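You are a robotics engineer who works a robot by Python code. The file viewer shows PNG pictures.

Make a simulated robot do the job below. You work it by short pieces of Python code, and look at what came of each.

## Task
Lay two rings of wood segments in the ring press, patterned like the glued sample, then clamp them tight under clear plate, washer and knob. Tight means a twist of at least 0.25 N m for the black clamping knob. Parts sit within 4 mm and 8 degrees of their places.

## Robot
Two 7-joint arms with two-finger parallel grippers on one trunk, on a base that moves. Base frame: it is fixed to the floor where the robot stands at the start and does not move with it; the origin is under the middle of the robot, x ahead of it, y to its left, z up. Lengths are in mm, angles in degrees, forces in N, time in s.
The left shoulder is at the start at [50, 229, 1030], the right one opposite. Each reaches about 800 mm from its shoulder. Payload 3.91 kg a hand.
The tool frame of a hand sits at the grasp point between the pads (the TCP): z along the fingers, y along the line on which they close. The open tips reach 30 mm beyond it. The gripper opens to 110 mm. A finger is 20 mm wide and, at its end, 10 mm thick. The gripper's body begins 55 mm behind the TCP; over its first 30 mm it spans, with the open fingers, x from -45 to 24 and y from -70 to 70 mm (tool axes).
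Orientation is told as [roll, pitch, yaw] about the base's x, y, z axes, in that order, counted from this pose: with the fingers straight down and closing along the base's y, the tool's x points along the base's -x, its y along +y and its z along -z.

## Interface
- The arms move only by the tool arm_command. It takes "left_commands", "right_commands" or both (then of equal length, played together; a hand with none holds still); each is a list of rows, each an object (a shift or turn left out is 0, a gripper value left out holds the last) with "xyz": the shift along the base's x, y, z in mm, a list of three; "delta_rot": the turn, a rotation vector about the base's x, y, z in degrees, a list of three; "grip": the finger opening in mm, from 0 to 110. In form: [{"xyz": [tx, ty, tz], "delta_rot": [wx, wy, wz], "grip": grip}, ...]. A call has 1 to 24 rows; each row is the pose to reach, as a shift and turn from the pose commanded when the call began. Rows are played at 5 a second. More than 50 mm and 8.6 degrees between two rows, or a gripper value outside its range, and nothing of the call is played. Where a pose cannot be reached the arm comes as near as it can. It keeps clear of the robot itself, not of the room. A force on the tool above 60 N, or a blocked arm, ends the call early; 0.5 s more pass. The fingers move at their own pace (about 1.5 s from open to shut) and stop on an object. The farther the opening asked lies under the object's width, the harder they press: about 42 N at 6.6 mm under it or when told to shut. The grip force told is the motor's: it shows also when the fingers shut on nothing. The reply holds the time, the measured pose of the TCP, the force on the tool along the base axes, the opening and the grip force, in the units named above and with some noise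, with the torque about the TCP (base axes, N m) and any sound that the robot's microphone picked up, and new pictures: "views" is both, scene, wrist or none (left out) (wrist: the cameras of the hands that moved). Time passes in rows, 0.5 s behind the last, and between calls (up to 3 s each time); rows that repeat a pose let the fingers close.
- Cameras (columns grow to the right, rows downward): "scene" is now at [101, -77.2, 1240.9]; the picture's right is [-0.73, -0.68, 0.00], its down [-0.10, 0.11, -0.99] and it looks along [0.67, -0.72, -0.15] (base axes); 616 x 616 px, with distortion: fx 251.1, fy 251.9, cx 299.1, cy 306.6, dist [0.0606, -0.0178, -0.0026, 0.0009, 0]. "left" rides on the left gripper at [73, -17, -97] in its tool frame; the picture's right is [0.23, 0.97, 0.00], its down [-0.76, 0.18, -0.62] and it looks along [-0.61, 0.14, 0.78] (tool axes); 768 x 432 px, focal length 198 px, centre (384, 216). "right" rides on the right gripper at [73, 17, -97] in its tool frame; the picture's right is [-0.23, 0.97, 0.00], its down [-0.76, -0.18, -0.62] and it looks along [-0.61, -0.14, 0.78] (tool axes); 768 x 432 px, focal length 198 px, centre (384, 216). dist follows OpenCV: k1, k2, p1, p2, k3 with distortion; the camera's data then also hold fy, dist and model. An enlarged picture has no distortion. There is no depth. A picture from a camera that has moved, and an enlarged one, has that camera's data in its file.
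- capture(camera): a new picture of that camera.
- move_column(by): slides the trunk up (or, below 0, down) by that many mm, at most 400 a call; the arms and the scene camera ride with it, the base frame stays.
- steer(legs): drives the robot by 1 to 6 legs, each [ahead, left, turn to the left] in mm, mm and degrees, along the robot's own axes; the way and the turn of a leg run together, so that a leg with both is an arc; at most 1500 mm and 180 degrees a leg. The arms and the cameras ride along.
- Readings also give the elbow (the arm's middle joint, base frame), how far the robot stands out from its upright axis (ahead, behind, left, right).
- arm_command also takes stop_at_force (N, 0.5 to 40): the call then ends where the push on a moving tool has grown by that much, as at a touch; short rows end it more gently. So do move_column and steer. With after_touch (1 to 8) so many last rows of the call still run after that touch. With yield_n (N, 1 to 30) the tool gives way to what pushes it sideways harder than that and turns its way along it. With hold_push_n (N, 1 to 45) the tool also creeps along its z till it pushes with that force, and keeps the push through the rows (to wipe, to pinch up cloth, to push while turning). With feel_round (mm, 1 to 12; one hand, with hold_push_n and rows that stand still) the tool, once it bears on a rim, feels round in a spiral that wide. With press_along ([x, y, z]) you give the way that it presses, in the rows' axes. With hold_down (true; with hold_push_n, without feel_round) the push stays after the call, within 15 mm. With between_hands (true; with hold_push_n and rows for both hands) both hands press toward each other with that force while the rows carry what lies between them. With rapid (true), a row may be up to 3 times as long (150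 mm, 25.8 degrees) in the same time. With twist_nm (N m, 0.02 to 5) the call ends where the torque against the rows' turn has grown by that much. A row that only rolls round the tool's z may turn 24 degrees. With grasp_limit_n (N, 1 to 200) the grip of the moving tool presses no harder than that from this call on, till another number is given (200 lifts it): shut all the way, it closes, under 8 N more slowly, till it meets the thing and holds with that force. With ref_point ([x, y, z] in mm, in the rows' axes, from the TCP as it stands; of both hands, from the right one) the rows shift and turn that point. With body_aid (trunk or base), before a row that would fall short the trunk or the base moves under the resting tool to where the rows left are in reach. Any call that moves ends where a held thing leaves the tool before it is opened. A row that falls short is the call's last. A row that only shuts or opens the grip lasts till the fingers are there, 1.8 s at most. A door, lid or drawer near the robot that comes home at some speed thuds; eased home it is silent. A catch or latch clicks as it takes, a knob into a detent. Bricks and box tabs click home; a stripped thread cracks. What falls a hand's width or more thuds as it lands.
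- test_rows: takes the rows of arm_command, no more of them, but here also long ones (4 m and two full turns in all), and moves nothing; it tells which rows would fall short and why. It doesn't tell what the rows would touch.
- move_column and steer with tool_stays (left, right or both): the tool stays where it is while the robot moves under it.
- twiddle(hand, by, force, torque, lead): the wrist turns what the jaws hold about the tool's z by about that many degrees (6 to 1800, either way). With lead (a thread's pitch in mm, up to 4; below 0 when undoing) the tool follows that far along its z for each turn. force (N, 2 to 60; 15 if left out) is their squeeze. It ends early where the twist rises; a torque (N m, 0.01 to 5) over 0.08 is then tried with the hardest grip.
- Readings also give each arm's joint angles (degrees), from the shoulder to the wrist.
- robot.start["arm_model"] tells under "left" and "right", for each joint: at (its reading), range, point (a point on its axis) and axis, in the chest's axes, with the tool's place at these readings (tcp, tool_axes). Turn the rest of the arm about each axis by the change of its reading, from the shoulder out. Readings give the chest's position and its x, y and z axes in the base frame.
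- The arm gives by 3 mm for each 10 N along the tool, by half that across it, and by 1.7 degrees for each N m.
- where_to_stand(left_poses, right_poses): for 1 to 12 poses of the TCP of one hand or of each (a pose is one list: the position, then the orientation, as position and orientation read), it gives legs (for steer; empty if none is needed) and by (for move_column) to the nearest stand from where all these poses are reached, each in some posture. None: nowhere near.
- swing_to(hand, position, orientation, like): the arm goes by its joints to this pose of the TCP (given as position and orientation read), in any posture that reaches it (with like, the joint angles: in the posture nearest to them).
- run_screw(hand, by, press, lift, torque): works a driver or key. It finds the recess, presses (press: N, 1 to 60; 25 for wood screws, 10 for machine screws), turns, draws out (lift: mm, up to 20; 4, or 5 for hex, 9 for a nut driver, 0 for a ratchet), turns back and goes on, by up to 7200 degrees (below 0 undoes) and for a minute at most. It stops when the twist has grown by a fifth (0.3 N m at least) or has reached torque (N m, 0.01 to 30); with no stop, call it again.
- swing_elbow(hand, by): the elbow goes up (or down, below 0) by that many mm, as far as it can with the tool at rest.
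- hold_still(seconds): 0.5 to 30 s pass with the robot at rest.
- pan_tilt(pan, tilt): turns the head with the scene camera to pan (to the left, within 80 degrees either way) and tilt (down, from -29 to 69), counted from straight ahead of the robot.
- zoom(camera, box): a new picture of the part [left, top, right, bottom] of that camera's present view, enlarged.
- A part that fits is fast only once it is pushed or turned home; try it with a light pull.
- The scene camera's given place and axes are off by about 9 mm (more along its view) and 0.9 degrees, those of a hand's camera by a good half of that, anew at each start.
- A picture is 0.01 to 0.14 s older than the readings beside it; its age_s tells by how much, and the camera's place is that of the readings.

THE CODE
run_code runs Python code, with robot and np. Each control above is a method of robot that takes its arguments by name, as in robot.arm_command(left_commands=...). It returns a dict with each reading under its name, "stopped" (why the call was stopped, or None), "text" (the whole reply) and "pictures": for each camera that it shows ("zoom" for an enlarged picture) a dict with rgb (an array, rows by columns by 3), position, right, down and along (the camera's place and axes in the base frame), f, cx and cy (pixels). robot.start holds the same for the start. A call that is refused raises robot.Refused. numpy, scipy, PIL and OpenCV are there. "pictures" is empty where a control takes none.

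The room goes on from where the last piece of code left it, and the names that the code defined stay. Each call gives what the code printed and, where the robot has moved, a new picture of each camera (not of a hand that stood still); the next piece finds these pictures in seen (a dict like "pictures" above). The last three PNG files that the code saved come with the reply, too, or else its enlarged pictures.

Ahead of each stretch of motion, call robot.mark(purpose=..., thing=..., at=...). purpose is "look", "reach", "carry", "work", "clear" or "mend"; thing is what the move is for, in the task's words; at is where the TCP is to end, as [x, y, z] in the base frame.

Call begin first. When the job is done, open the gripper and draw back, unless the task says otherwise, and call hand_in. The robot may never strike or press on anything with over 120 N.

Request:
begin()

```text
The code runs in /workdir/runs/start0.
t: 0.0
left_position: [415.9, -9.8, 1176.8]
left_orientation: [0.0, 0.1, 0.0]
left_ft_force: [-0.7, -0.1, 0.4]
left_torque: [0.01, -0.01, 0.0]
left_opening: 110.0
left_gripper_force: 0.1
left_joint angles: [129.5, 3.0, -84.2, 58.5, -57.6, 115.2, -114.9]
left_elbow: [288.0, 227.6, 1230.8]
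right_position: [263.7, -401.5, 1202.6]
right_orientation: [0.0, 0.0, 0.0]
right_ft_force: [-0.6, 0.3, 0.3]
right_torque: [0.01, -0.02, -0.01]
right_opening: 110.0
right_gripper_force: 0.0
right_joint angles: [17.4, 135.8, 13.1, 91.4, 140.2, -115.2, 11.4]
right_elbow: [3.7, -440.4, 1249.2]
trunk travel left (down, up): [-250.0, 253.0]
robot x, y, heading: [-0.6, 1.6, -0.3]
stands out: [461.0, 295.0, 295.0, 509.0]
chest position: [-0.9, 0.0, 1029.5]
chest axes: [[1.0, 0.0, 0.0], [0.0, 1.0, 0.0], [0.0, 0.0, 1.0]]
head pan, tilt: [-47.1, 8.5]
at 0 s; pictures: scene, right, left
```

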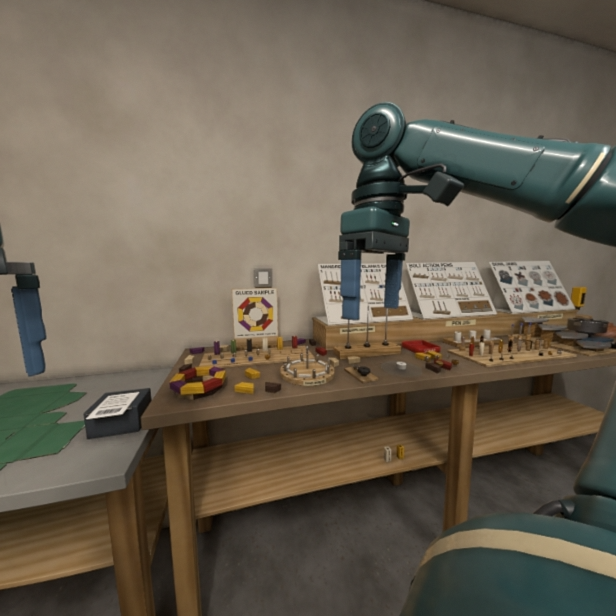

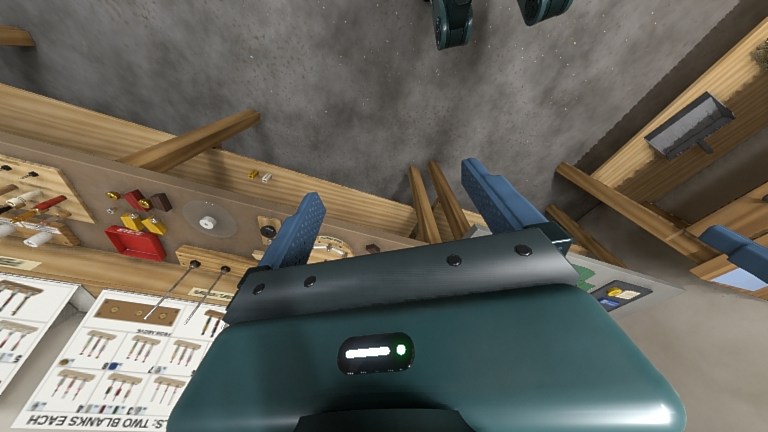

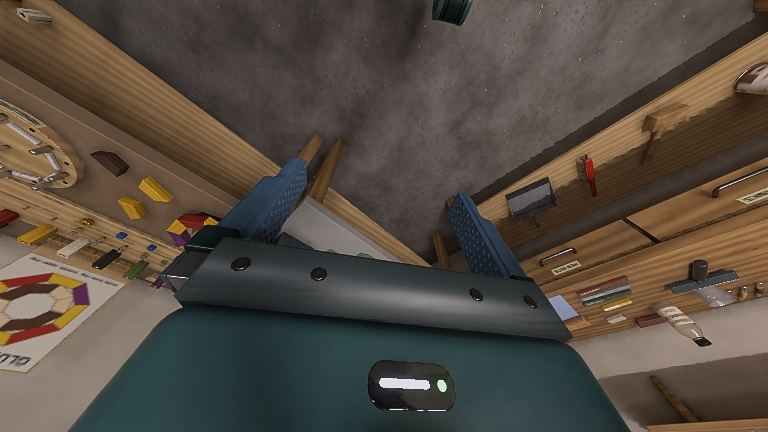

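```python
from PIL import Image
print(robot.start.keys())
s=robot.start['pictures']['scene']
print({k:v for k,v in s.items() if k!='rgb'})
print(robot.start['arm_model'])
z=robot.zoom(camera='scene',box=[150,270,330,430]); Image.fromarray(z['pictures']['zoom']['rgb']).save('a.png')
z=robot.zoom(camera='scene',box=[300,290,480,430]); Image.fromarray(z['pictures']['zoom']['rgb']).save('b.png')
z=robot.zoom(camera='scene',box=[220,280,290,350]); Image.fromarray(z['pictures']['zoom']['rgb']).save('c.png')
print(z['text'])
print({k:v for k,v in z['pictures']['zoom'].items() if k!='rgb'},z['pictures']['zoom']['rgb'].shape)
```

```text
dict_keys(['stopped', 'text', 't', 'left_position', 'left_orientation', 'left_ft_force', 'left_torque', 'left_opening', 'left_gripper_force', 'left_joint angles', 'left_elbow', 'right_position', 'right_orientation', 'right_ft_force', 'right_torque', 'right_opening', 'right_gripper_force', 'right_joint angles', 'right_elbow', 'trunk travel left (down, up)', 'robot x, y, heading', 'stands out', 'chest position', 'chest axes', 'head pan, tilt', 'pictures', 'arm_model'])
{'position': array([ 101. ,  -77.2, 1240.9]), 'right': array([-0.7328, -0.6804,  0.    ]), 'down': array([-0.1007,  0.1085, -0.989 ]), 'along': array([ 0.6729, -0.7247, -0.148 ]), 'f': 251.1, 'cx': 299.1, 'cy': 306.6, 'fy': 251.9, 'dist': array([ 0.0606, -0.0178, -0.0026,  0.0009,  0.    ]), 'model': 'radial', 'age_s': 0.085}
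{'left': {'at': [129.49, 2.95, -84.18, 58.54, -57.64, 115.16, -114.87], 'range': [[-66.0, 170.0], [-23.0, 147.0], [-147.0, 147.0], [2.0, 144.0], [-164.0, 164.0], [-115.0, 115.0], [-172.0, 172.0]], 'point': [[50.0, 164.6, 0.0], [50.0, 229.0, 0.0], [121.7, 233.8, 59.1], [288.4, 225.1, 199.1], [338.4, 157.6, 249.7], [416.1, -9.8, 336.6], [416.1, -9.9, 281.6]], 'axis': [[0.0, -1.0, 0.0], [-0.6359, 0.0, 0.7718], [-0.7708, -0.0515, -0.635], [0.6366, -0.1013, -0.7645], [-0.381, 0.8206, -0.426], [0.9071, 0.4209, -0.0005], [0.0001, 0.0011, 1.0]], 'slides': [False, False, False, False, False, False, False], 'tcp': [416.1, -10.0, 146.6], 'tool_axes': [[-1.0, -0.0004, 0.0001], [-0.0004, 1.0, -0.0011], [-0.0001, -0.0011, -1.0]]}, 'right': {'at': [17.41, 135.82, 13.09, 91.4, 140.15, -115.17, 11.42], 'range': [[-66.0, 170.0], [-23.0, 147.0], [-147.0, 147.0], [2.0, 144.0], [-164.0, 164.0], [-115.0, 115.0], [-172.0, 172.0]], 'point': [[50.0, -164.6, 0.0], [50.0, -229.0, 0.0], [30.0, -293.8, 63.6], [1.1, -441.8, 221.0], [82.4, -438.4, 275.7], [263.4, -401.8, 362.4], [263.4, -401.8, 307.4]], 'axis': [[0.0, -1.0, 0.0], [-0.9542, 0.0, -0.2992], [-0.2146, -0.6969, 0.6843], [-0.4192, 0.6985, 0.58], [0.8872, 0.1794, 0.4252], [0.1982, -0.9802, 0.0], [-0.0001, 0.0, -1.0]], 'slides': [False, False, False, False, False, False, False], 'tcp': [263.4, -401.8, 172.4], 'tool_axes': [[-1.0, -0.0002, 0.0001], [-0.0002, 1.0, 0.0], [-0.0001, 0.0, -1.0]]}}
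8.84 times; it has an f, cx and cy of its own
{'position': array([ 101. ,  -77.2, 1240.9]), 'right': array([-0.7328, -0.6804,  0.    ]), 'down': array([-0.1007,  0.1085, -0.989 ]), 'along': array([ 0.6729, -0.7247, -0.148 ]), 'f': 2219.4, 'cx': 695.9, 'cy': 233.7, 'age_s': 0.085} (616, 616, 3)
at 0 s; pictures: a.png, b.png, c.png
```

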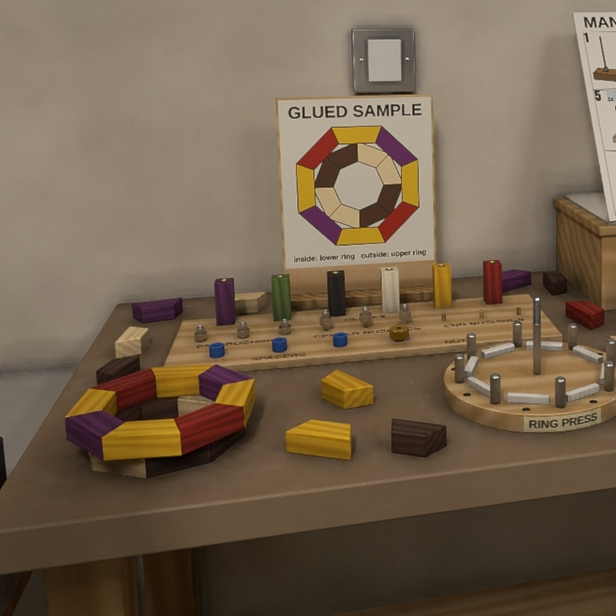

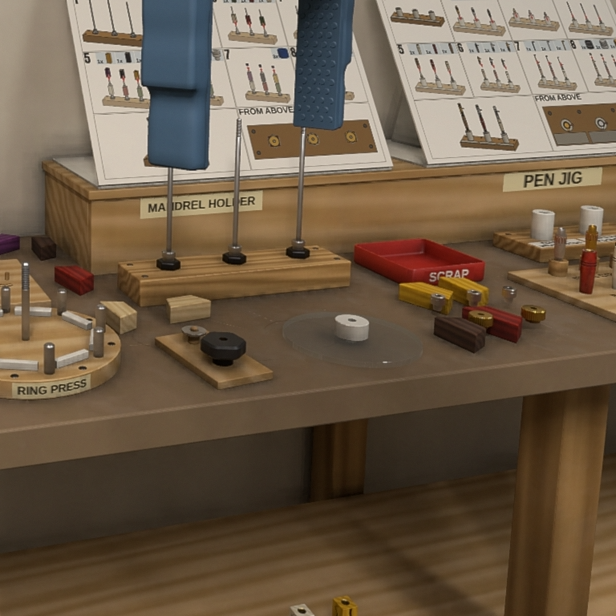

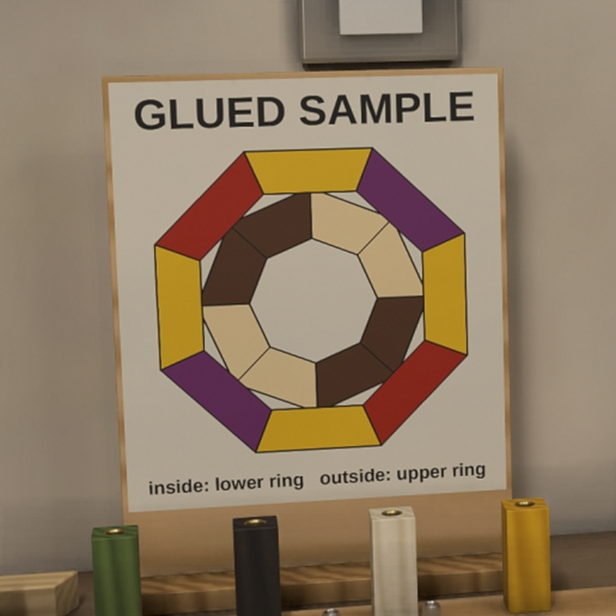

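```python
def zs(box,name,cam='scene'):
    z=robot.zoom(camera=cam,box=box); p=z['pictures']['zoom']; Image.fromarray(p['rgb']).save(name); return p
z1=zs([160,330,260,410],'a.png')
z2=zs([260,325,360,405],'b.png')
z3=zs([350,320,470,400],'c.png')
```

```text
at 0 s; pictures: a.png, b.png, c.png
```

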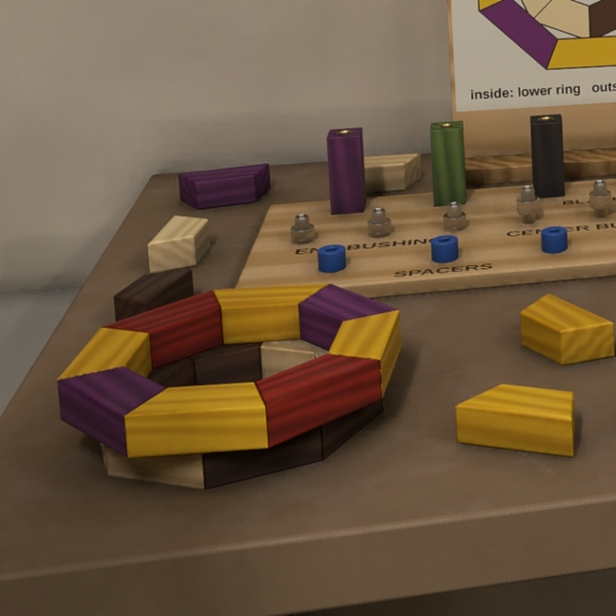

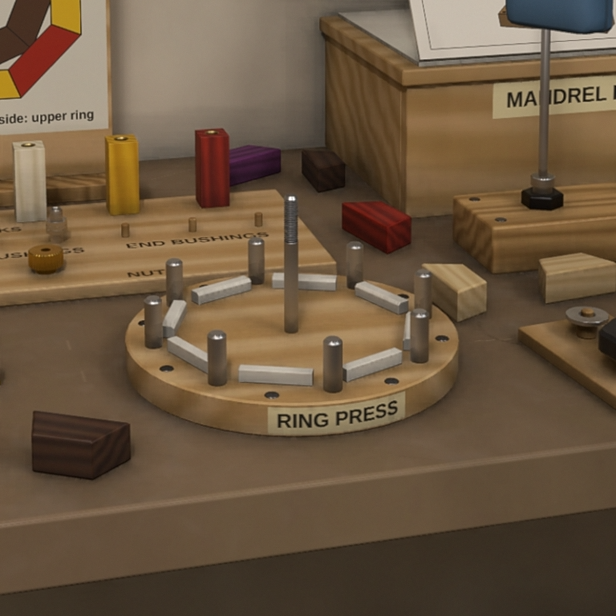

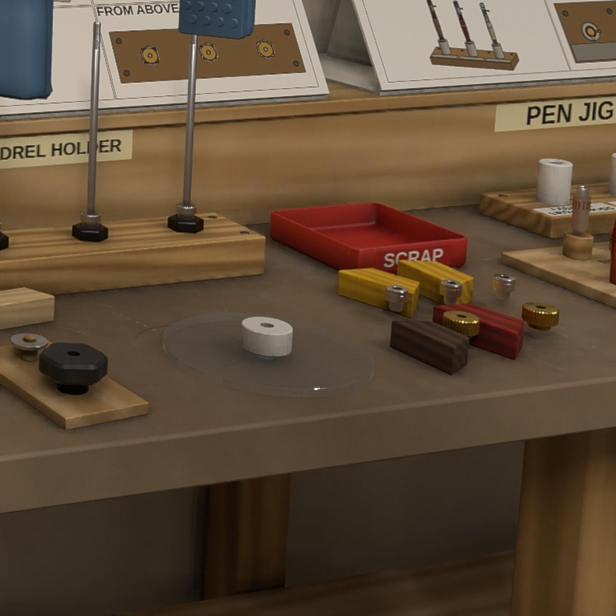

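```python
import cv2
def ray(p,u,v):
    if 'dist' in p and p.get('dist') is not None:
        K=np.array([[p['f'],0,p['cx']],[0,p.get('fy',p['f']),p['cy']],[0,0,1]])
        x,y=cv2.undistortPoints(np.array([[[u,v]]],float),K,np.array(p['dist'],float))[0,0]
    else:
        x=(u-p['cx'])/p['f']; y=(v-p['cy'])/p.get('fy',p['f'])
    d=np.array(p['right'])*x+np.array(p['down'])*y+np.array(p['along'])
    return np.array(p['position'],float),d/np.linalg.norm(d)
def onz(p,u,v,z):
    o,d=ray(p,u,v); return o+d*(z-o[2])/d[2]
def tri(*obs):
    A=np.zeros((3,3));b=np.zeros(3);rs=[]
    for p,u,v in obs:
        o,d=ray(p,u,v);M=np.eye(3)-np.outer(d,d);A+=M;b+=M@o;rs.append((o,d))
    X=np.linalg.solve(A,b)
    return X,[round(float(np.linalg.norm(np.cross(X-o,d))),1) for o,d in rs]
def proj(p,X):
    X=np.atleast_2d(X)-np.array(p['position']);z=X@np.array(p['along']);x=X@np.array(p['right'])/z;y=X@np.array(p['down'])/z
    if p.get('dist') is not None:
        k1,k2,p1,p2,k3=p['dist'];r2=x*x+y*y;c=1+k1*r2+k2*r2*r2+k3*r2**3
        x,y=x*c+2*p1*x*y+p2*(r2+2*x*x),y*c+p1*(r2+2*y*y)+2*p2*x*y
    return np.stack([x*p['f']+p['cx'],y*p.get('fy',p['f'])+p['cy']],1)
np.set_printoptions(precision=1,suppress=True,linewidth=150)
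S=robot.start['pictures']
zr=zs([80,160,400,300],'a.png','right')
zl=zs([0,80,240,320],'b.png','left')
print(zr['rgb'].shape,zl['rgb'].shape)
print('hub',tri((S['right'],207,222),(z3,266,326)))
print('knob',tri((S['right'],269,232),(z3,73,352)))
print('dark',tri((S['left'],108,161),(z2,80,425),(S['right'],373,248)))
```

```text
(432, 768, 3) (432, 768, 3)
hub (array([ 388.8, -860.7,  943.3]), [0.8, 0.8])
knob (array([ 446.3, -730.1,  949.8]), [0.4, 0.4])
dark (array([ 610.6, -514.9,  911.1]), [6.5, 10.0, 8.1])
at 0 s; pictures: a.png, b.png
```

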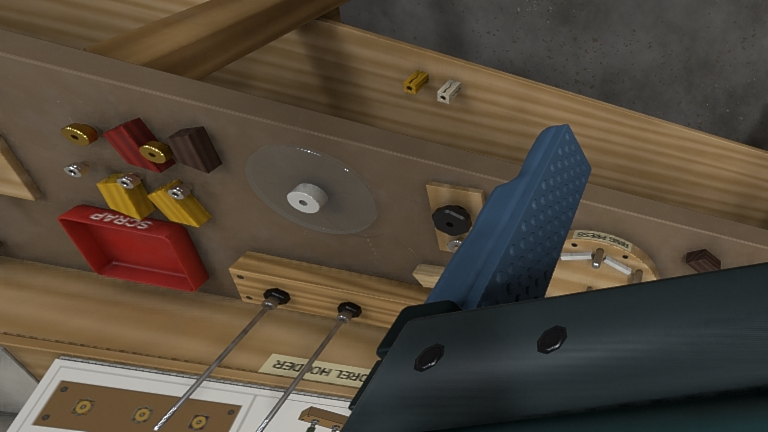

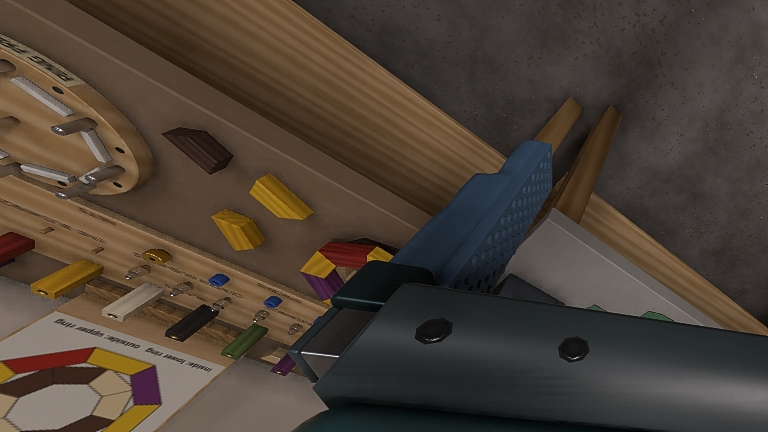

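```python
print('dark',tri((zl,200,146),(z2,80,423)),tri((zr,703,258),(z2,80,423)))
print('yel',tri((zl,284,196),(z1,520,395)))
print('yel2',tri((zl,240,230),(z1,570,315)))
print('hub',tri((zr,303,201),(z3,267,325)))
print('knob',tri((zr,451,220),(z3,73,352)))
print('nut',tri((zr,78,134),(z3,540,309)))
sc=S['scene']
for z in (905,920):
    print(z)
    for n,(u,v) in dict(FL=(141,417),BL=(185,347),F2=(300,399),F3=(450,377),F4=(600,354),press=(307,374),samp=(198,385),plate=(402,368),yelR=(428,358),greyc1=(168,368),greyc2=(125,473)).items():
        print(n,onz(sc,u,v,z))
```

```text
dark (array([ 615.7, -515.8,  911.7]), [9.5, 9.5]) (array([ 588.5, -505.8,  928.2]), [7.2, 7.2])
yel (array([ 659.8, -450.1,  919. ]), [11.0, 11.0])
yel2 (array([ 738.8, -538. ,  908.1]), [9.0, 9.0])
hub (array([ 393.3, -870.7,  940.4]), [2.1, 2.1])
knob (array([ 447.2, -733.8,  948. ]), [0.6, 0.6])
nut (array([  277.6, -1003.3,   943.3]), [4.7, 4.7])
905
FL [ 735.  -229.8  905. ]
BL [1185.7 -518.8  905. ]
F2 [ 519.1 -530.9  905. ]
F3 [ 272.8 -953.8  905. ]
F4 [  -83.9 -1591.2   905. ]
press [ 609.  -661.7  905. ]
samp [ 793.5 -389.   905. ]
plate [ 406.7 -923.   905. ]
yelR [  374.3 -1089.1   905. ]
greyc1 [ 993.  -380.4  905. ]
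greyc2 [ 573.7 -162.5  905. ]
920
FL [ 706.7 -222.9  920. ]
BL [1137.2 -499.1  920. ]
F2 [ 500.5 -510.6  920. ]
F3 [ 265.2 -914.6  920. ]
F4 [  -75.6 -1523.6   920. ]
press [ 586.3 -635.6  920. ]
samp [ 762.6 -375.1  920. ]
plate [ 393.1 -885.2  920. ]
yelR [  362.1 -1043.9   920. ]
greyc1 [ 953.2 -366.8  920. ]
greyc2 [ 552.6 -158.7  920. ]
at 0 s; pictures: none, as the robot has not moved
```

```python
O=np.array([707,-223.]);U=np.array([0.843,-0.538]);V=np.array([0.538,0.843])
def buv(X): return np.array([(X[:2]-O)@U,(X[:2]-O)@V,X[2]])
X,e=tri((zr,416,82),(sc,401,452));print(X,e,buv(X))
X,e=tri((zr,449,92),(sc,388,454));print(X,e,buv(X))
zs_=X[2]-20
for uv in [(200,519),(440,463),(600,427)]: print('shelf edge',buv(onz(sc,*uv,zs_)))
for uv in [(252,116),(417,168),(433,163),(560,168)]: print('leg foot',buv(onz(S['right'],*uv,0)),onz(S['right'],*uv,0))
for uv in [(452,48),(437,45),(470,35),(530,24),(560,10)]: print('wheel',onz(S['right'],*uv,0),onz(S['right'],*uv,100))
for uv in [(452,22),(435,15),(470,10)]: print('wheelL',onz(S['left'],*uv,0),onz(S['left'],*uv,100))
a=zs([400,0,600,110],'a.png','right')
b=zs([0,330,300,616],'b.png')
c=zs([300,330,616,616],'c.png')
```

```text
[  434.6 -1018.    527. ] [5.1, 5.1] [ 198.  -816.7  527. ]
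[ 465.8 -971.8  527.5] [4.6, 4.6] [ 199.5 -761.   527.5]
shelf edge [127.8 -86.6 507.5]
shelf edge [ 132.2 -943.7  507.5]
shelf edge [  147.8 -1829.9   507.5]
leg foot [  168.1 -1072.      0. ] [  272.  -1217.1     0. ]
leg foot [142.5   2.8   0. ] [ 828.6 -297.3    0. ]
leg foot [72.1 91.1  0. ] [ 816.8 -185.     0. ]
leg foot [-191.3  949.2    0. ] [1056.4  680.     0. ]
wheel [226.8 -45.1   0. ] [224.1 -71.2 100. ]
wheel [ 198.2 -117.5    0. ] [ 197.7 -138.   100. ]
wheel [197.5  40.9   0. ] [197.    8.2 100. ]
wheel [222.2 316.    0. ] [219.8 262.1 100. ]
wheel [203.6 439.8   0. ] [202.6 376.4 100. ]
wheelL [141.3 247.    0. ] [157.2 225.3 100. ]
wheelL [137.9 161.8   0. ] [154.  146.8 100. ]
wheelL [ 87.  308.9   0. ] [107.1 282.3 100. ]
at 0 s; pictures: a.png, b.png, c.png
```

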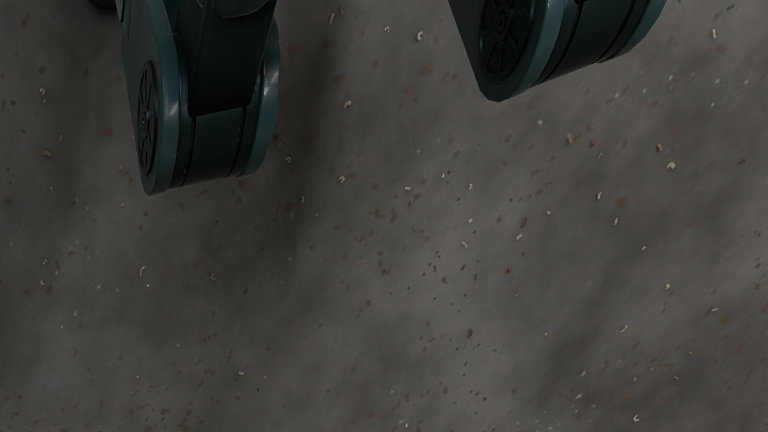

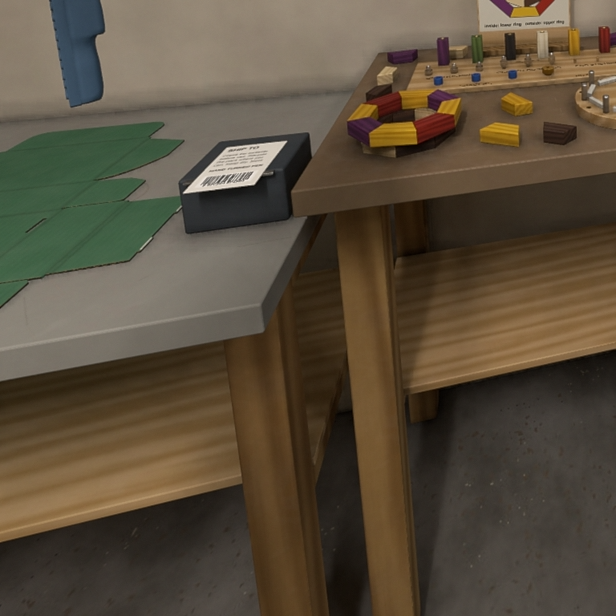

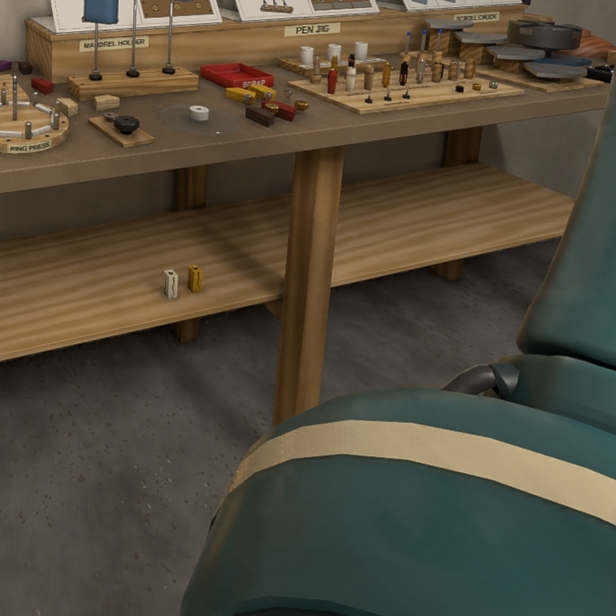

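```python
from scipy.spatial.transform import Rotation as Rot
from scipy.optimize import least_squares
rough=dict(P1=(z1,225,172),C1=(z1,180,230),D1=(z1,155,283),C2=(z1,385,160),Y1=(z1,518,395),Y2=(z1,565,315),D2=(z2,80,423),P2=(z2,250,152),D3=(z2,323,157),R1=(z2,376,213),C3=(z2,455,276),C4=(z2,580,258),Y3=(z3,378,277),Y4=(z3,436,270),R2=(z3,478,316),D4=(z3,430,333),hub=(z3,267,324),knob=(z3,73,352),wash=(z3,28,342),press=(z2,291,330))
RP={}
for k,(p,u,v) in rough.items():
    X=onz(p,u,v,938);RP[k]=X;print(k,X,buv(X))
AM=robot.start['arm_model']
def fk(hand,q):
    m=AM[hand];T=np.eye(4);pts=[]
    for i in range(7):
        a=np.array(m['axis'][i]);a=a/np.linalg.norm(a);p=np.array(m['point'][i])
        pts.append(T[:3,:3]@p+T[:3,3])
        R=Rot.from_rotvec(a*np.radians(q[i]-m['at'][i])).as_matrix()
        Ti=np.eye(4);Ti[:3,:3]=R;Ti[:3,3]=p-R@p;T=T@Ti
    return T[:3,:3]@np.array(m['tcp'])+T[:3,3],T[:3,:3]@np.array(m['tool_axes']).T,pts
for h in ('left','right'):
    P,R,pts=fk(h,AM[h]['at']);print(h,np.linalg.norm(pts[3]-pts[1]),np.linalg.norm(pts[5]-pts[3]))
    P,R,pts=fk(h,[0,0,0,2,0,0,0]);print(P,R,pts)
```

```text
P1 [1031.5 -500.5  938. ] [422.8 -59.4 938. ]
C1 [ 948.6 -435.5  938. ] [318.  -49.1 938. ]
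D1 [ 880.8 -392.5  938. ] [237.7 -49.4 938. ]
C2 [ 980.8 -581.2  938. ] [ 423.5 -154.7  938. ]
Y1 [ 640.3 -443.6  938. ] [  62.4 -221.9  938. ]
Y2 [ 695.4 -509.3  938. ] [ 144.2 -247.6  938. ]
D2 [ 584.9 -495.6  938. ] [  43.8 -295.5  938. ]
P2 [ 818.4 -859.1  938. ] [ 436.2 -476.3  938. ]
D3 [ 772.6 -884.5  938. ] [ 411.2 -522.4  938. ]
R1 [ 669.1 -811.7  938. ] [ 284.8 -516.7  938. ]
C3 [ 569.7 -754.6  938. ] [ 170.3 -522.   938. ]
C4 [ 534.4 -826.5  938. ] [ 179.2 -601.6  938. ]
Y3 [  372.3 -1017.5   938. ] [ 145.3 -849.8  938. ]
Y4 [  347.6 -1060.3   938. ] [ 147.5 -899.2  938. ]
R2 [ 302.1 -982.3  938. ] [  67.2 -858.   938. ]
D4 [ 315.6 -930.9  938. ] [  50.9 -807.3  938. ]
hub [ 393.9 -878.4  938. ] [  88.7 -720.9  938. ]
knob [ 459.8 -756.5  938. ] [  78.6 -582.7  938. ]
wash [ 487.1 -752.1  938. ] [  99.3 -564.4  938. ]
press [ 585.8 -636.1  938. ] [ 120.1 -413.4  938. ]
left 310.62932894367844 300.6518750980942
[  67.   229.2 -800.4] [[-1. -0.  0.]
 [-0.  1.  0.]
 [-0.  0. -1.]] [array([ 50. , 164.6,   0. ]), array([ 50., 229.,   0.]), array([ 50., 229., -93.]), array([  70. ,  229.1, -310. ]), array([  53.3,  229.1, -406.6]), array([  60.4,  229.1, -610.5]), array([  62.3,  229.1, -665.5])]
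right 310.670323655157 300.6580283311922
[  67.1 -229.  -800.4] [[-1. -0.  0.]
 [-0.  1.  0.]
 [-0.  0. -1.]] [array([  50. , -164.6,    0. ]), array([  50., -229.,    0.]), array([  49.9, -229. ,  -93. ]), array([  70., -229., -310.]), array([  53.4, -229. , -406.7]), array([  60.4, -229. , -610.5]), array([  62.4, -229. , -665.5])]
at 0 s; pictures: none, as the robot has not moved
```

```python
def leg_to(x,y,hd,cur):
    cx,cy,ch=cur; th=np.radians(hd-ch); d=np.array([x-cx,y-cy])
    a=np.radians(ch)+th/2; k=1 if abs(th)<1e-6 else (th/2)/np.sin(th/2)
    return [float(k*(d[0]*np.cos(a)+d[1]*np.sin(a))),float(k*(-d[0]*np.sin(a)+d[1]*np.cos(a))),float(hd-ch)]
robot.mark(purpose='reach',thing='ring press',at=[620,-700,1377])
r=robot.move_column(by=200);print(r['text'])
r=robot.pan_tilt(pan=0,tilt=55)
tg=O+U*(-270)+V*(-440)
lg=leg_to(tg[0],tg[1],-32.5,[0,0,0]);print(lg)
r=robot.steer(legs=[lg]);print(r['text'])
```

```text
t: 3.0
left_position: [415.3, -10.0, 1375.5]
left_orientation: [0.0, 0.1, 0.0]
left_ft_force: [0.5, 0.0, -0.4]
left_torque: [0.04, 0.02, 0.0]
left_opening: 110.0
left_gripper_force: 0.1
left_joint angles: [129.7, 2.8, -84.2, 58.1, -57.5, 115.4, -115.1]
left_elbow: [287.4, 225.1, 1428.8]
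right_position: [263.5, -401.6, 1400.8]
right_orientation: [0.0, 0.0, 0.0]
right_ft_force: [-0.3, -0.2, -0.6]
right_torque: [0.01, -0.01, 0.0]
right_opening: 110.0
right_gripper_force: 0.0
right_joint angles: [17.3, 136.1, 13.1, 91.0, 140.3, -115.3, 11.2]
right_elbow: [-1.5, -440.8, 1448.9]
trunk travel left (down, up): [-450.0, 53.0]
robot x, y, heading: [-0.6, 1.6, -0.3]
stands out: [462.0, 295.0, 295.0, 508.0]
chest position: [0.5, -0.6, 1227.8]
chest axes: [[1.0, 0.0, -0.0001], [0.0, 1.0, 0.0001], [0.0001, -0.0001, 1.0]]
head pan, tilt: [-47.1, 8.5]
[363.3753617418719, -367.7401195084659, -32.5]
t: 8.4
left_position: [586.1, -675.2, 1377.5]
left_orientation: [0.0, 0.1, -32.1]
left_ft_force: [0.3, -0.3, -0.1]
left_torque: [-0.01, -0.01, -0.01]
left_opening: 110.0
left_gripper_force: 0.0
left_joint angles: [129.7, 2.8, -84.2, 58.0, -57.5, 115.4, -115.1]
left_elbow: [599.3, -409.1, 1429.7]
right_position: [247.1, -925.2, 1402.5]
right_orientation: [0.0, 0.0, -32.2]
right_ft_force: [0.7, 0.2, 0.7]
right_torque: [-0.02, 0.01, -0.02]
right_opening: 110.0
right_gripper_force: 0.1
right_joint angles: [17.3, 136.1, 13.1, 90.9, 140.3, -115.4, 11.2]
right_elbow: [8.2, -820.3, 1451.5]
trunk travel left (down, up): [-448.0, 55.0]
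robot x, y, heading: [236.4, -443.3, -32.0]
stands out: [461.0, 295.0, 295.0, 507.0]
chest position: [240.0, -444.6, 1227.5]
chest axes: [[0.8465, -0.5324, 0.0002], [0.5324, 0.8465, -0.0006], [0.0001, 0.0006, 1.0]]
head pan, tilt: [0.0, 55.1]
at 8 s; pictures: scene, right, left
```

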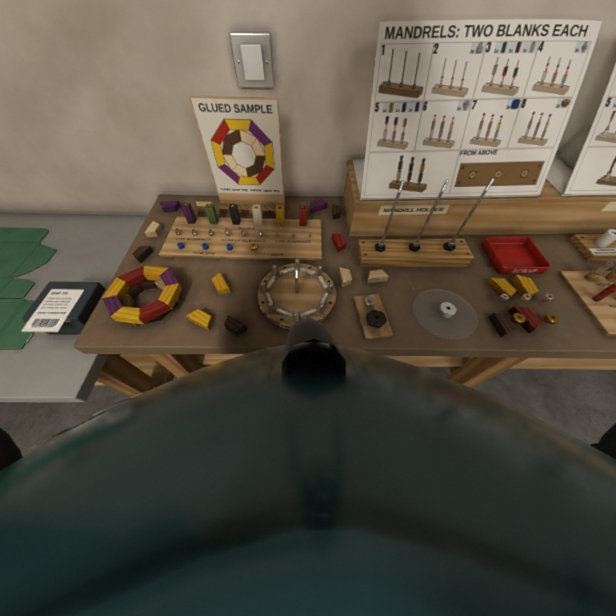

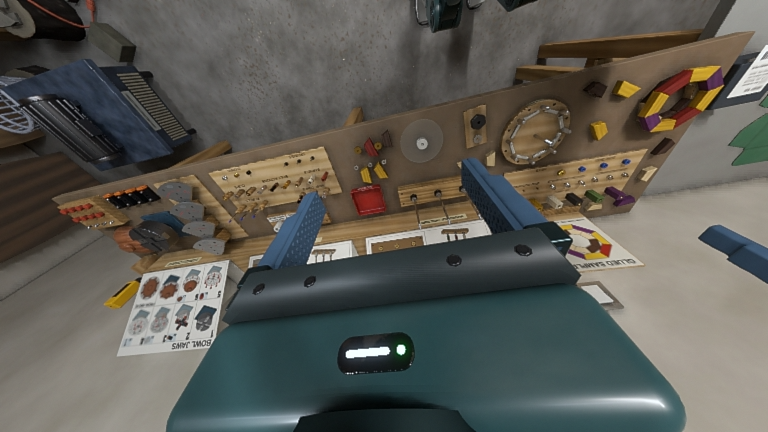

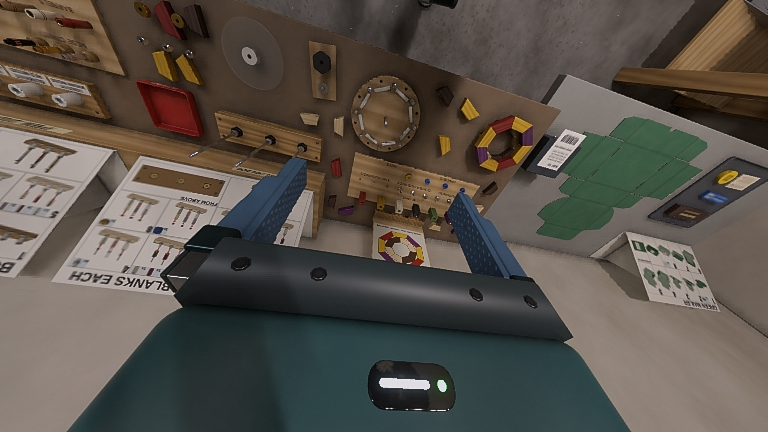

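```python
import pickle,time
R1=r
print({k:v for k,v in seen['left'].items() if k!='rgb'})
print({k:v for k,v in seen['scene'].items() if k!='rgb'})
def zm(cam,box):
    return robot.zoom(camera=cam,box=[float(b) for b in box])['pictures']['zoom']
def zat(cam,base,X,k=6):
    u,v=proj(base,X)[0];H,W=base['rgb'].shape[:2];w=W/k/2;h=H/k/2
    u=min(max(u,w),W-w);v=min(max(v,h),H-h)
    return zm(cam,[u-w,v-h,u+w,v+h])
def tiles(cam,box,k=6):
    W,H=(616,616) if cam=='scene' else (768,432)
    w,h=W/k,H/k;out=[]
    nx=int(np.ceil((box[2]-box[0]-w)/(w*0.9)))+1;ny=int(np.ceil((box[3]-box[1]-h)/(h*0.9)))+1
    for x in np.linspace(box[0],max(box[0],box[2]-w),nx):
        for y in np.linspace(box[1],max(box[1],box[3]-h),ny):
            out.append(zm(cam,[x,y,x+w,y+h]))
    return out
t0=time.time()
V1={'scene':tiles('scene',[70,180,580,360]),'left':tiles('left',[120,0,560,230]),'right':tiles('right',[330,30,750,230])}
B1=dict(seen)
print(time.time()-t0,[len(v) for v in V1.values()])
for p in V1['left'][:3]: print({k:v for k,v in p.items() if k!='rgb'})
def W(u,v,z=0): 
    xy=O+U*u+V*v;return np.array([xy[0],xy[1],z])
U=np.array([np.cos(np.radians(-32.5)),np.sin(np.radians(-32.5))]);V=np.array([-U[1],U[0]])
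def ortho(ps,u0,u1,v0,v1,z,s):
    # picture: up = +u, left = +v
    if isinstance(ps,dict): ps=[ps]
    us=u1-(np.arange(int((u1-u0)*s))+.5)/s;vs=v1-(np.arange(int((v1-v0)*s))+.5)/s
    vv,uu=np.meshgrid(vs,us);X=np.stack([O[0]+U[0]*uu+V[0]*vv,O[1]+U[1]*uu+V[1]*vv,np.full_like(uu,z)],-1).reshape(-1,3)
    out=np.zeros(uu.shape+(3,),np.uint8);best=np.zeros(uu.shape)
    for p in ps:
        q=proj(p,X).reshape(uu.shape+(2,)).astype(np.float32);H,Wd=p['rgb'].shape[:2]
        m=np.minimum(np.minimum(q[...,0],Wd-1-q[...,0]),np.minimum(q[...,1],H-1-q[...,1]))
        m[((X-p['position'])@p['along']).reshape(uu.shape)<=0]=-1
        k=m>best
        if k.any():
            im=cv2.remap(p['rgb'],q[...,0],q[...,1],cv2.INTER_CUBIC);out[k]=im[k];best[k]=m[k]
    return out
def save(im,n): Image.fromarray(im).save(n)
for n,c in zip('abc',V1): save(ortho(V1[c],-20,520,-980,20,920,1.5),n+'.png')
```

```text
{'position': array([ 514.6, -651.9, 1473.1]), 'right': array([ 0.3,  0.9, -0. ]), 'down': array([ 0.7, -0.3,  0.6]), 'along': array([ 0.6, -0.2, -0.8]), 'f': 198.1, 'cx': 384.0, 'cy': 216.0, 'age_s': 0.109}
{'position': array([ 330.7, -503.2, 1359.2]), 'right': array([-0.5, -0.8,  0. ]), 'down': array([-0.7,  0.4, -0.6]), 'along': array([ 0.5, -0.3, -0.8]), 'f': 251.1, 'cx': 299.1, 'cy': 306.6, 'fy': 251.9, 'dist': array([ 0.1, -0. , -0. ,  0. ,  0. ]), 'model': 'radial', 'age_s': 0.105}
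46.85386633872986 [12, 16, 12]
{'position': array([ 514.6, -651.9, 1473.1]), 'right': array([ 0.3,  0.9, -0. ]), 'down': array([ 0.7, -0.3,  0.6]), 'along': array([ 0.6, -0.2, -0.8]), 'f': 1188.7, 'cx': 1584.0, 'cy': 1296.0, 'age_s': 0.109}
{'position': array([ 514.6, -651.9, 1473.1]), 'right': array([ 0.3,  0.9, -0. ]), 'down': array([ 0.7, -0.3,  0.6]), 'along': array([ 0.6, -0.2, -0.8]), 'f': 1188.7, 'cx': 1584.0, 'cy': 979.8, 'age_s': 0.109}
{'position': array([ 514.6, -651.9, 1473.1]), 'right': array([ 0.3,  0.9, -0. ]), 'down': array([ 0.7, -0.3,  0.6]), 'along': array([ 0.6, -0.2, -0.8]), 'f': 1188.7, 'cx': 1584.0, 'cy': 664.2, 'age_s': 0.109}
at 8 s; pictures: a.png, b.png, c.png
```

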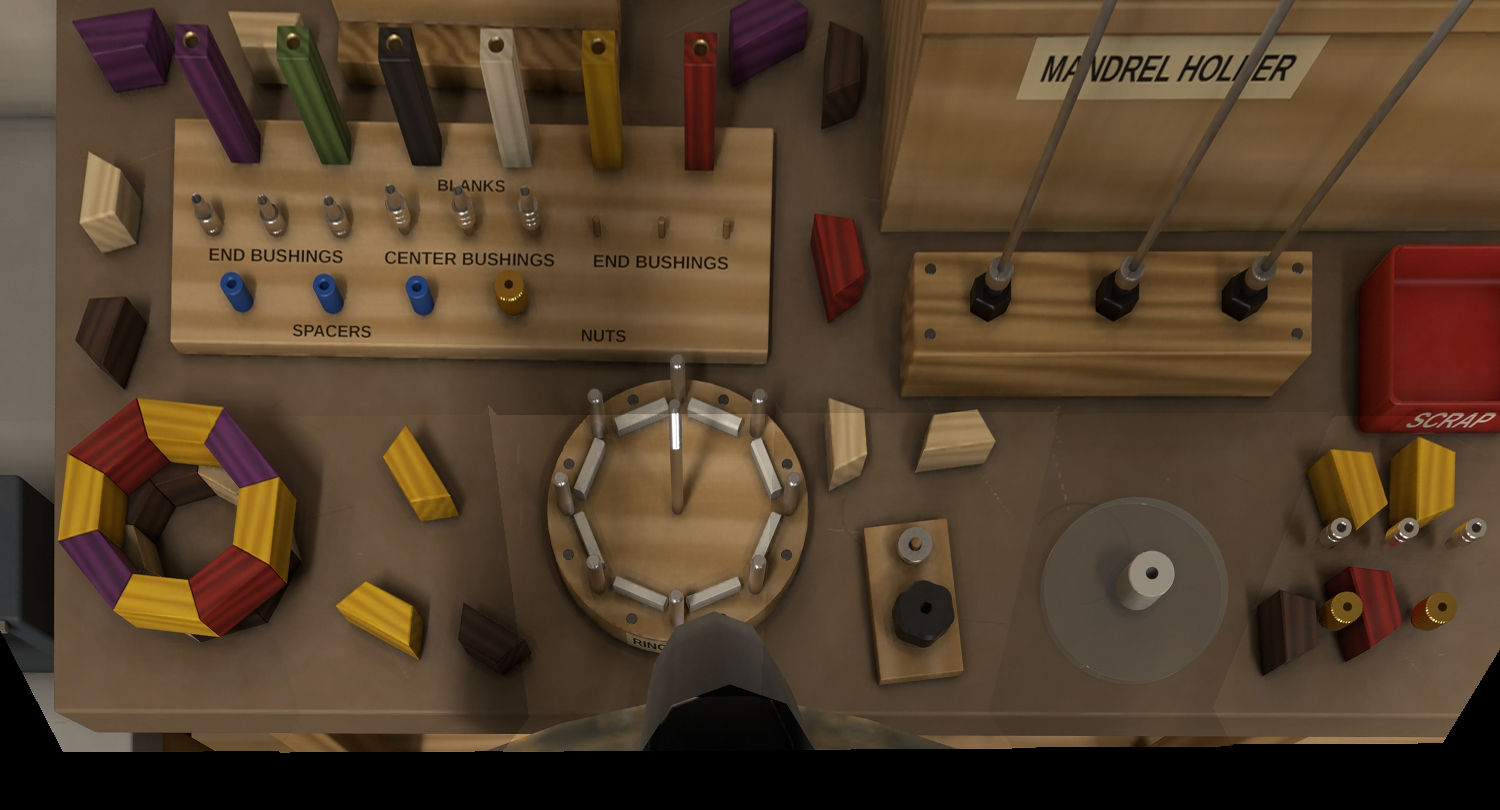

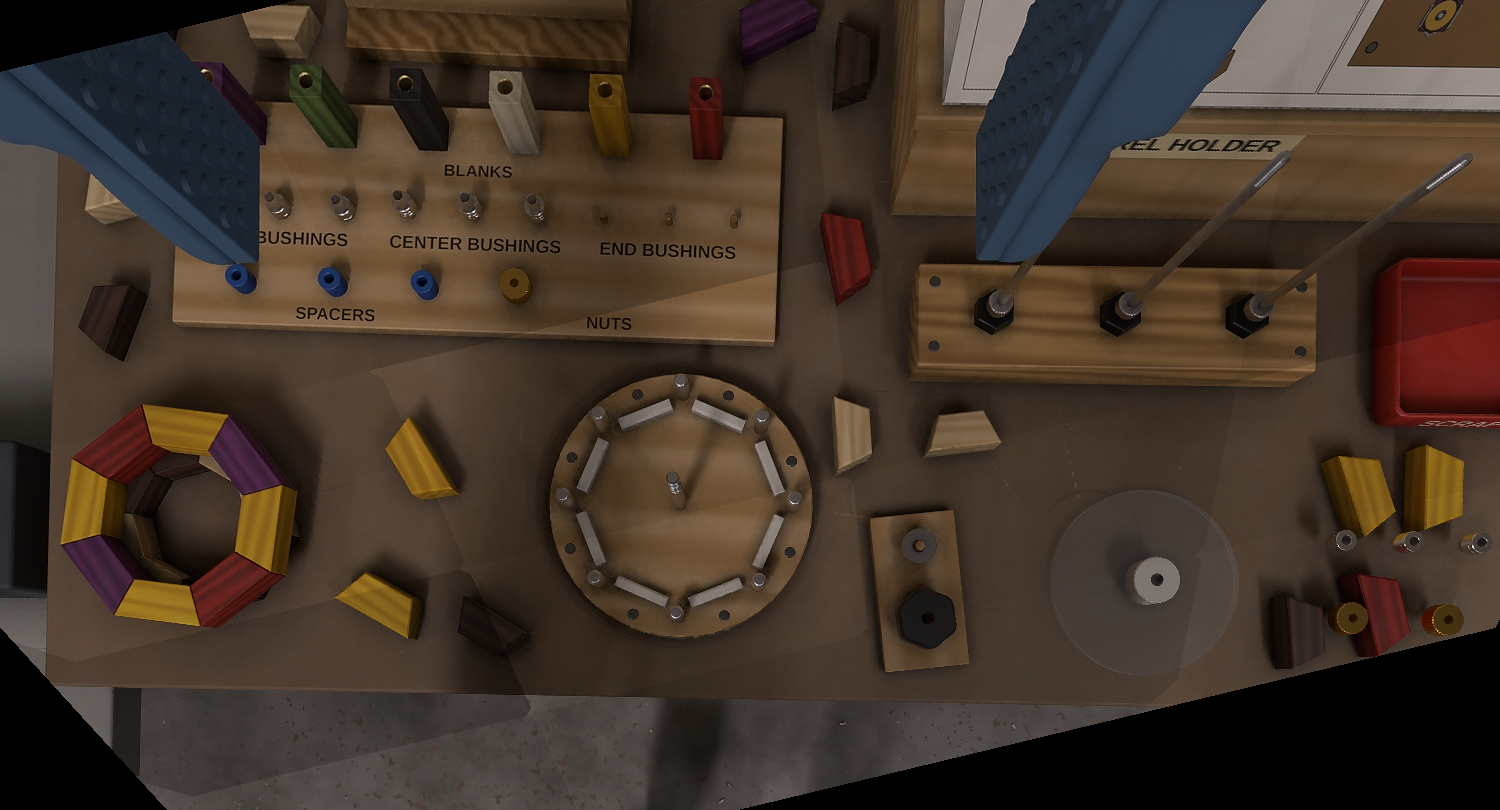

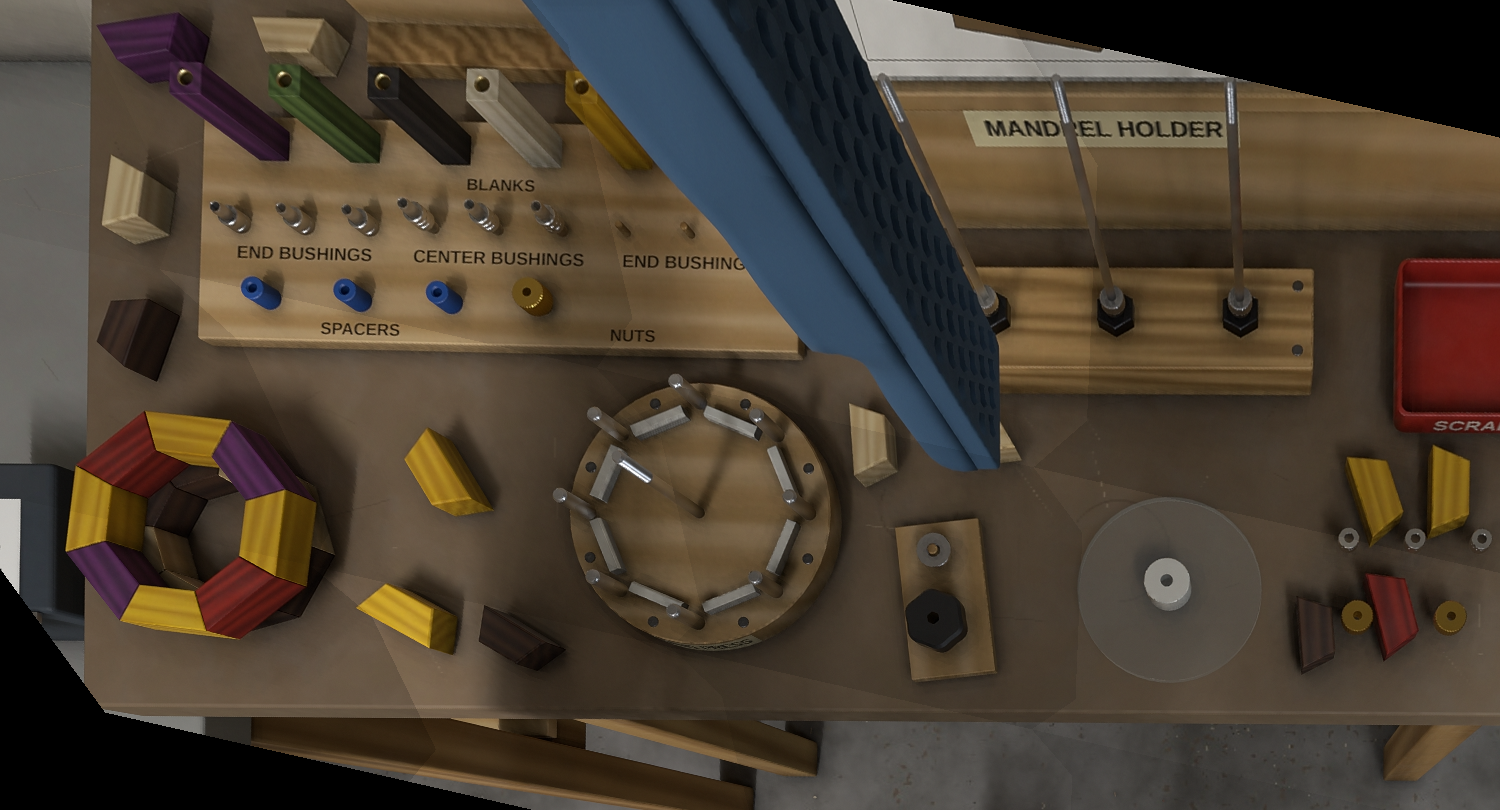

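```python
np.set_printoptions(precision=2,suppress=True,linewidth=150)
R0=np.diag([-1.,1,-1])
def Rtool(rpy): return Rot.from_euler('xyz',rpy,degrees=True).as_matrix()@R0
def Rc(p):
    M=np.stack([p['right'],p['down'],p['along']],1);u,s,vt=np.linalg.svd(M);return u@vt
for rr,pp in ((robot.start,S),(R1,B1)):
  for h in ('left','right'):
    Rt=Rtool(rr[h+'_orientation']);print(h,Rt.T@(pp[h]['position']-np.array(rr[h+'_position'])),np.round(Rot.from_matrix(Rt.T@Rc(pp[h])).as_euler('xyz',degrees=True),2))
CAL={c:np.zeros(6) for c in ('scene','left','right')}
def corr(p,cam,c=None):
    c=CAL[cam] if c is None else c
    R=Rc(p);R2=R@Rot.from_rotvec(np.radians(c[3:])).as_matrix();q=dict(p)
    q['position']=np.array(p['position'])+R@c[:3];q['right'],q['down'],q['along']=R2.T;return q
def ortho(ps,u0,u1,v0,v1,z,s,idx=False):
    if isinstance(ps,dict): ps=[ps]
    us=u1-(np.arange(int((u1-u0)*s))+.5)/s;vs=v1-(np.arange(int((v1-v0)*s))+.5)/s
    vv,uu=np.meshgrid(vs,us);X=np.stack([O[0]+U[0]*uu+V[0]*vv,O[1]+U[1]*uu+V[1]*vv,np.full_like(uu,z)],-1).reshape(-1,3)
    out=np.zeros(uu.shape+(3,),np.uint8);best=np.zeros(uu.shape)
    for p in ps:
        q=(proj(p,X).reshape(uu.shape+(2,))-0.5).astype(np.float32);H,Wd=p['rgb'].shape[:2]
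        m=np.minimum(np.minimum(q[...,0],Wd-1-q[...,0]),np.minimum(q[...,1],H-1-q[...,1]))
        m=np.where(m>2,m+p['f']*10,m)
        m[((X-p['position'])@p['along']).reshape(uu.shape)<=0]=-1
        k=m>best
        if k.any():
            im=cv2.remap(p['rgb'],q[...,0],q[...,1],cv2.INTER_CUBIC);out[k]=im[k];best[k]=m[k]
    return out
VIEWS=[dict(cam='scene',ps=V1['scene']),dict(cam='left',ps=V1['left']),dict(cam='right',ps=V1['right']),
       dict(cam='scene',ps=[z1,z2,z3]),dict(cam='left',ps=[zl]),dict(cam='right',ps=[zr])]
sift=cv2.SIFT_create(contrastThreshold=0.012)
clahe=cv2.createCLAHE(2.0,(8,8))
def feats(vw,box=(-10,480,-980,10),z=925,s=2.0):
    ps=[corr(p,vw['cam']) for p in vw['ps']]
    im=ortho(ps,*box,z,s);g=cv2.cvtColor(im,cv2.COLOR_RGB2GRAY)
    mask=cv2.erode((im.sum(2)>0).astype(np.uint8),np.ones((15,15),np.uint8))
    kp,de=sift.detectAndCompute(clahe.apply(g),mask)
    pt=np.array([k.pt for k in kp]);uv=np.stack([box[1]-(pt[:,1]+.25)/s,box[3]-(pt[:,0]+.25)/s],1)
    X=np.stack([O[0]+U[0]*uv[:,0]+V[0]*uv[:,1],O[1]+U[1]*uv[:,0]+V[1]*uv[:,1],np.full(len(uv),z)],1)
    p=ps[0];d=(X-p['position'])@Rc(p);d/=np.linalg.norm(d,axis=1)[:,None]
    vw.update(uv=uv,de=de,d=d,ang=np.array([k.angle for k in kp]),sz=np.array([k.size for k in kp])/s,R=Rc(vw['ps'][0]),t=np.array(vw['ps'][0]['position']),im=im)
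t0=time.time()
for vw in VIEWS: feats(vw)
print([len(v['uv']) for v in VIEWS],time.time()-t0)
def match(a,b,maxd=45,ratio=0.8):
    m=cv2.BFMatcher().knnMatch(a['de'],b['de'],k=2);out=[]
    for x,y in m:
        i,j=x.queryIdx,x.trainIdx
        if x.distance<ratio*y.distance and np.linalg.norm(a['uv'][i]-b['uv'][j])<maxd and abs((a['ang'][i]-b['ang'][j]+180)%360-180)<25 and a['sz'][i]<12: out.append((i,j))
    return np.array(out).reshape(-1,2)
M={}
for i in range(6):
    for j in range(i+1,6):
        M[i,j]=match(VIEWS[i],VIEWS[j]);print(i,j,len(M[i,j]))
```

```text
left [ 73.17 -19.   -96.07] [-38.53   0.01  76.77]
right [ 72.8  17.  -97.6] [-38.44  -0.08 103.16]
left [ 73.12 -18.26 -95.47] [-38.59  -0.1   76.87]
right [ 71.85  17.27 -98.  ] [-38.56  -0.09 103.11]
[6004, 6068, 8023, 5552, 5274, 4417] 17.856518507003784
0 1 377
0 2 461
0 3 81
0 4 8
0 5 64
1 2 365
1 3 23
1 4 0
1 5 10
2 3 24
2 4 2
2 5 8
3 4 95
3 5 67
4 5 5
at 8 s; pictures: none, as the robot has not moved
```

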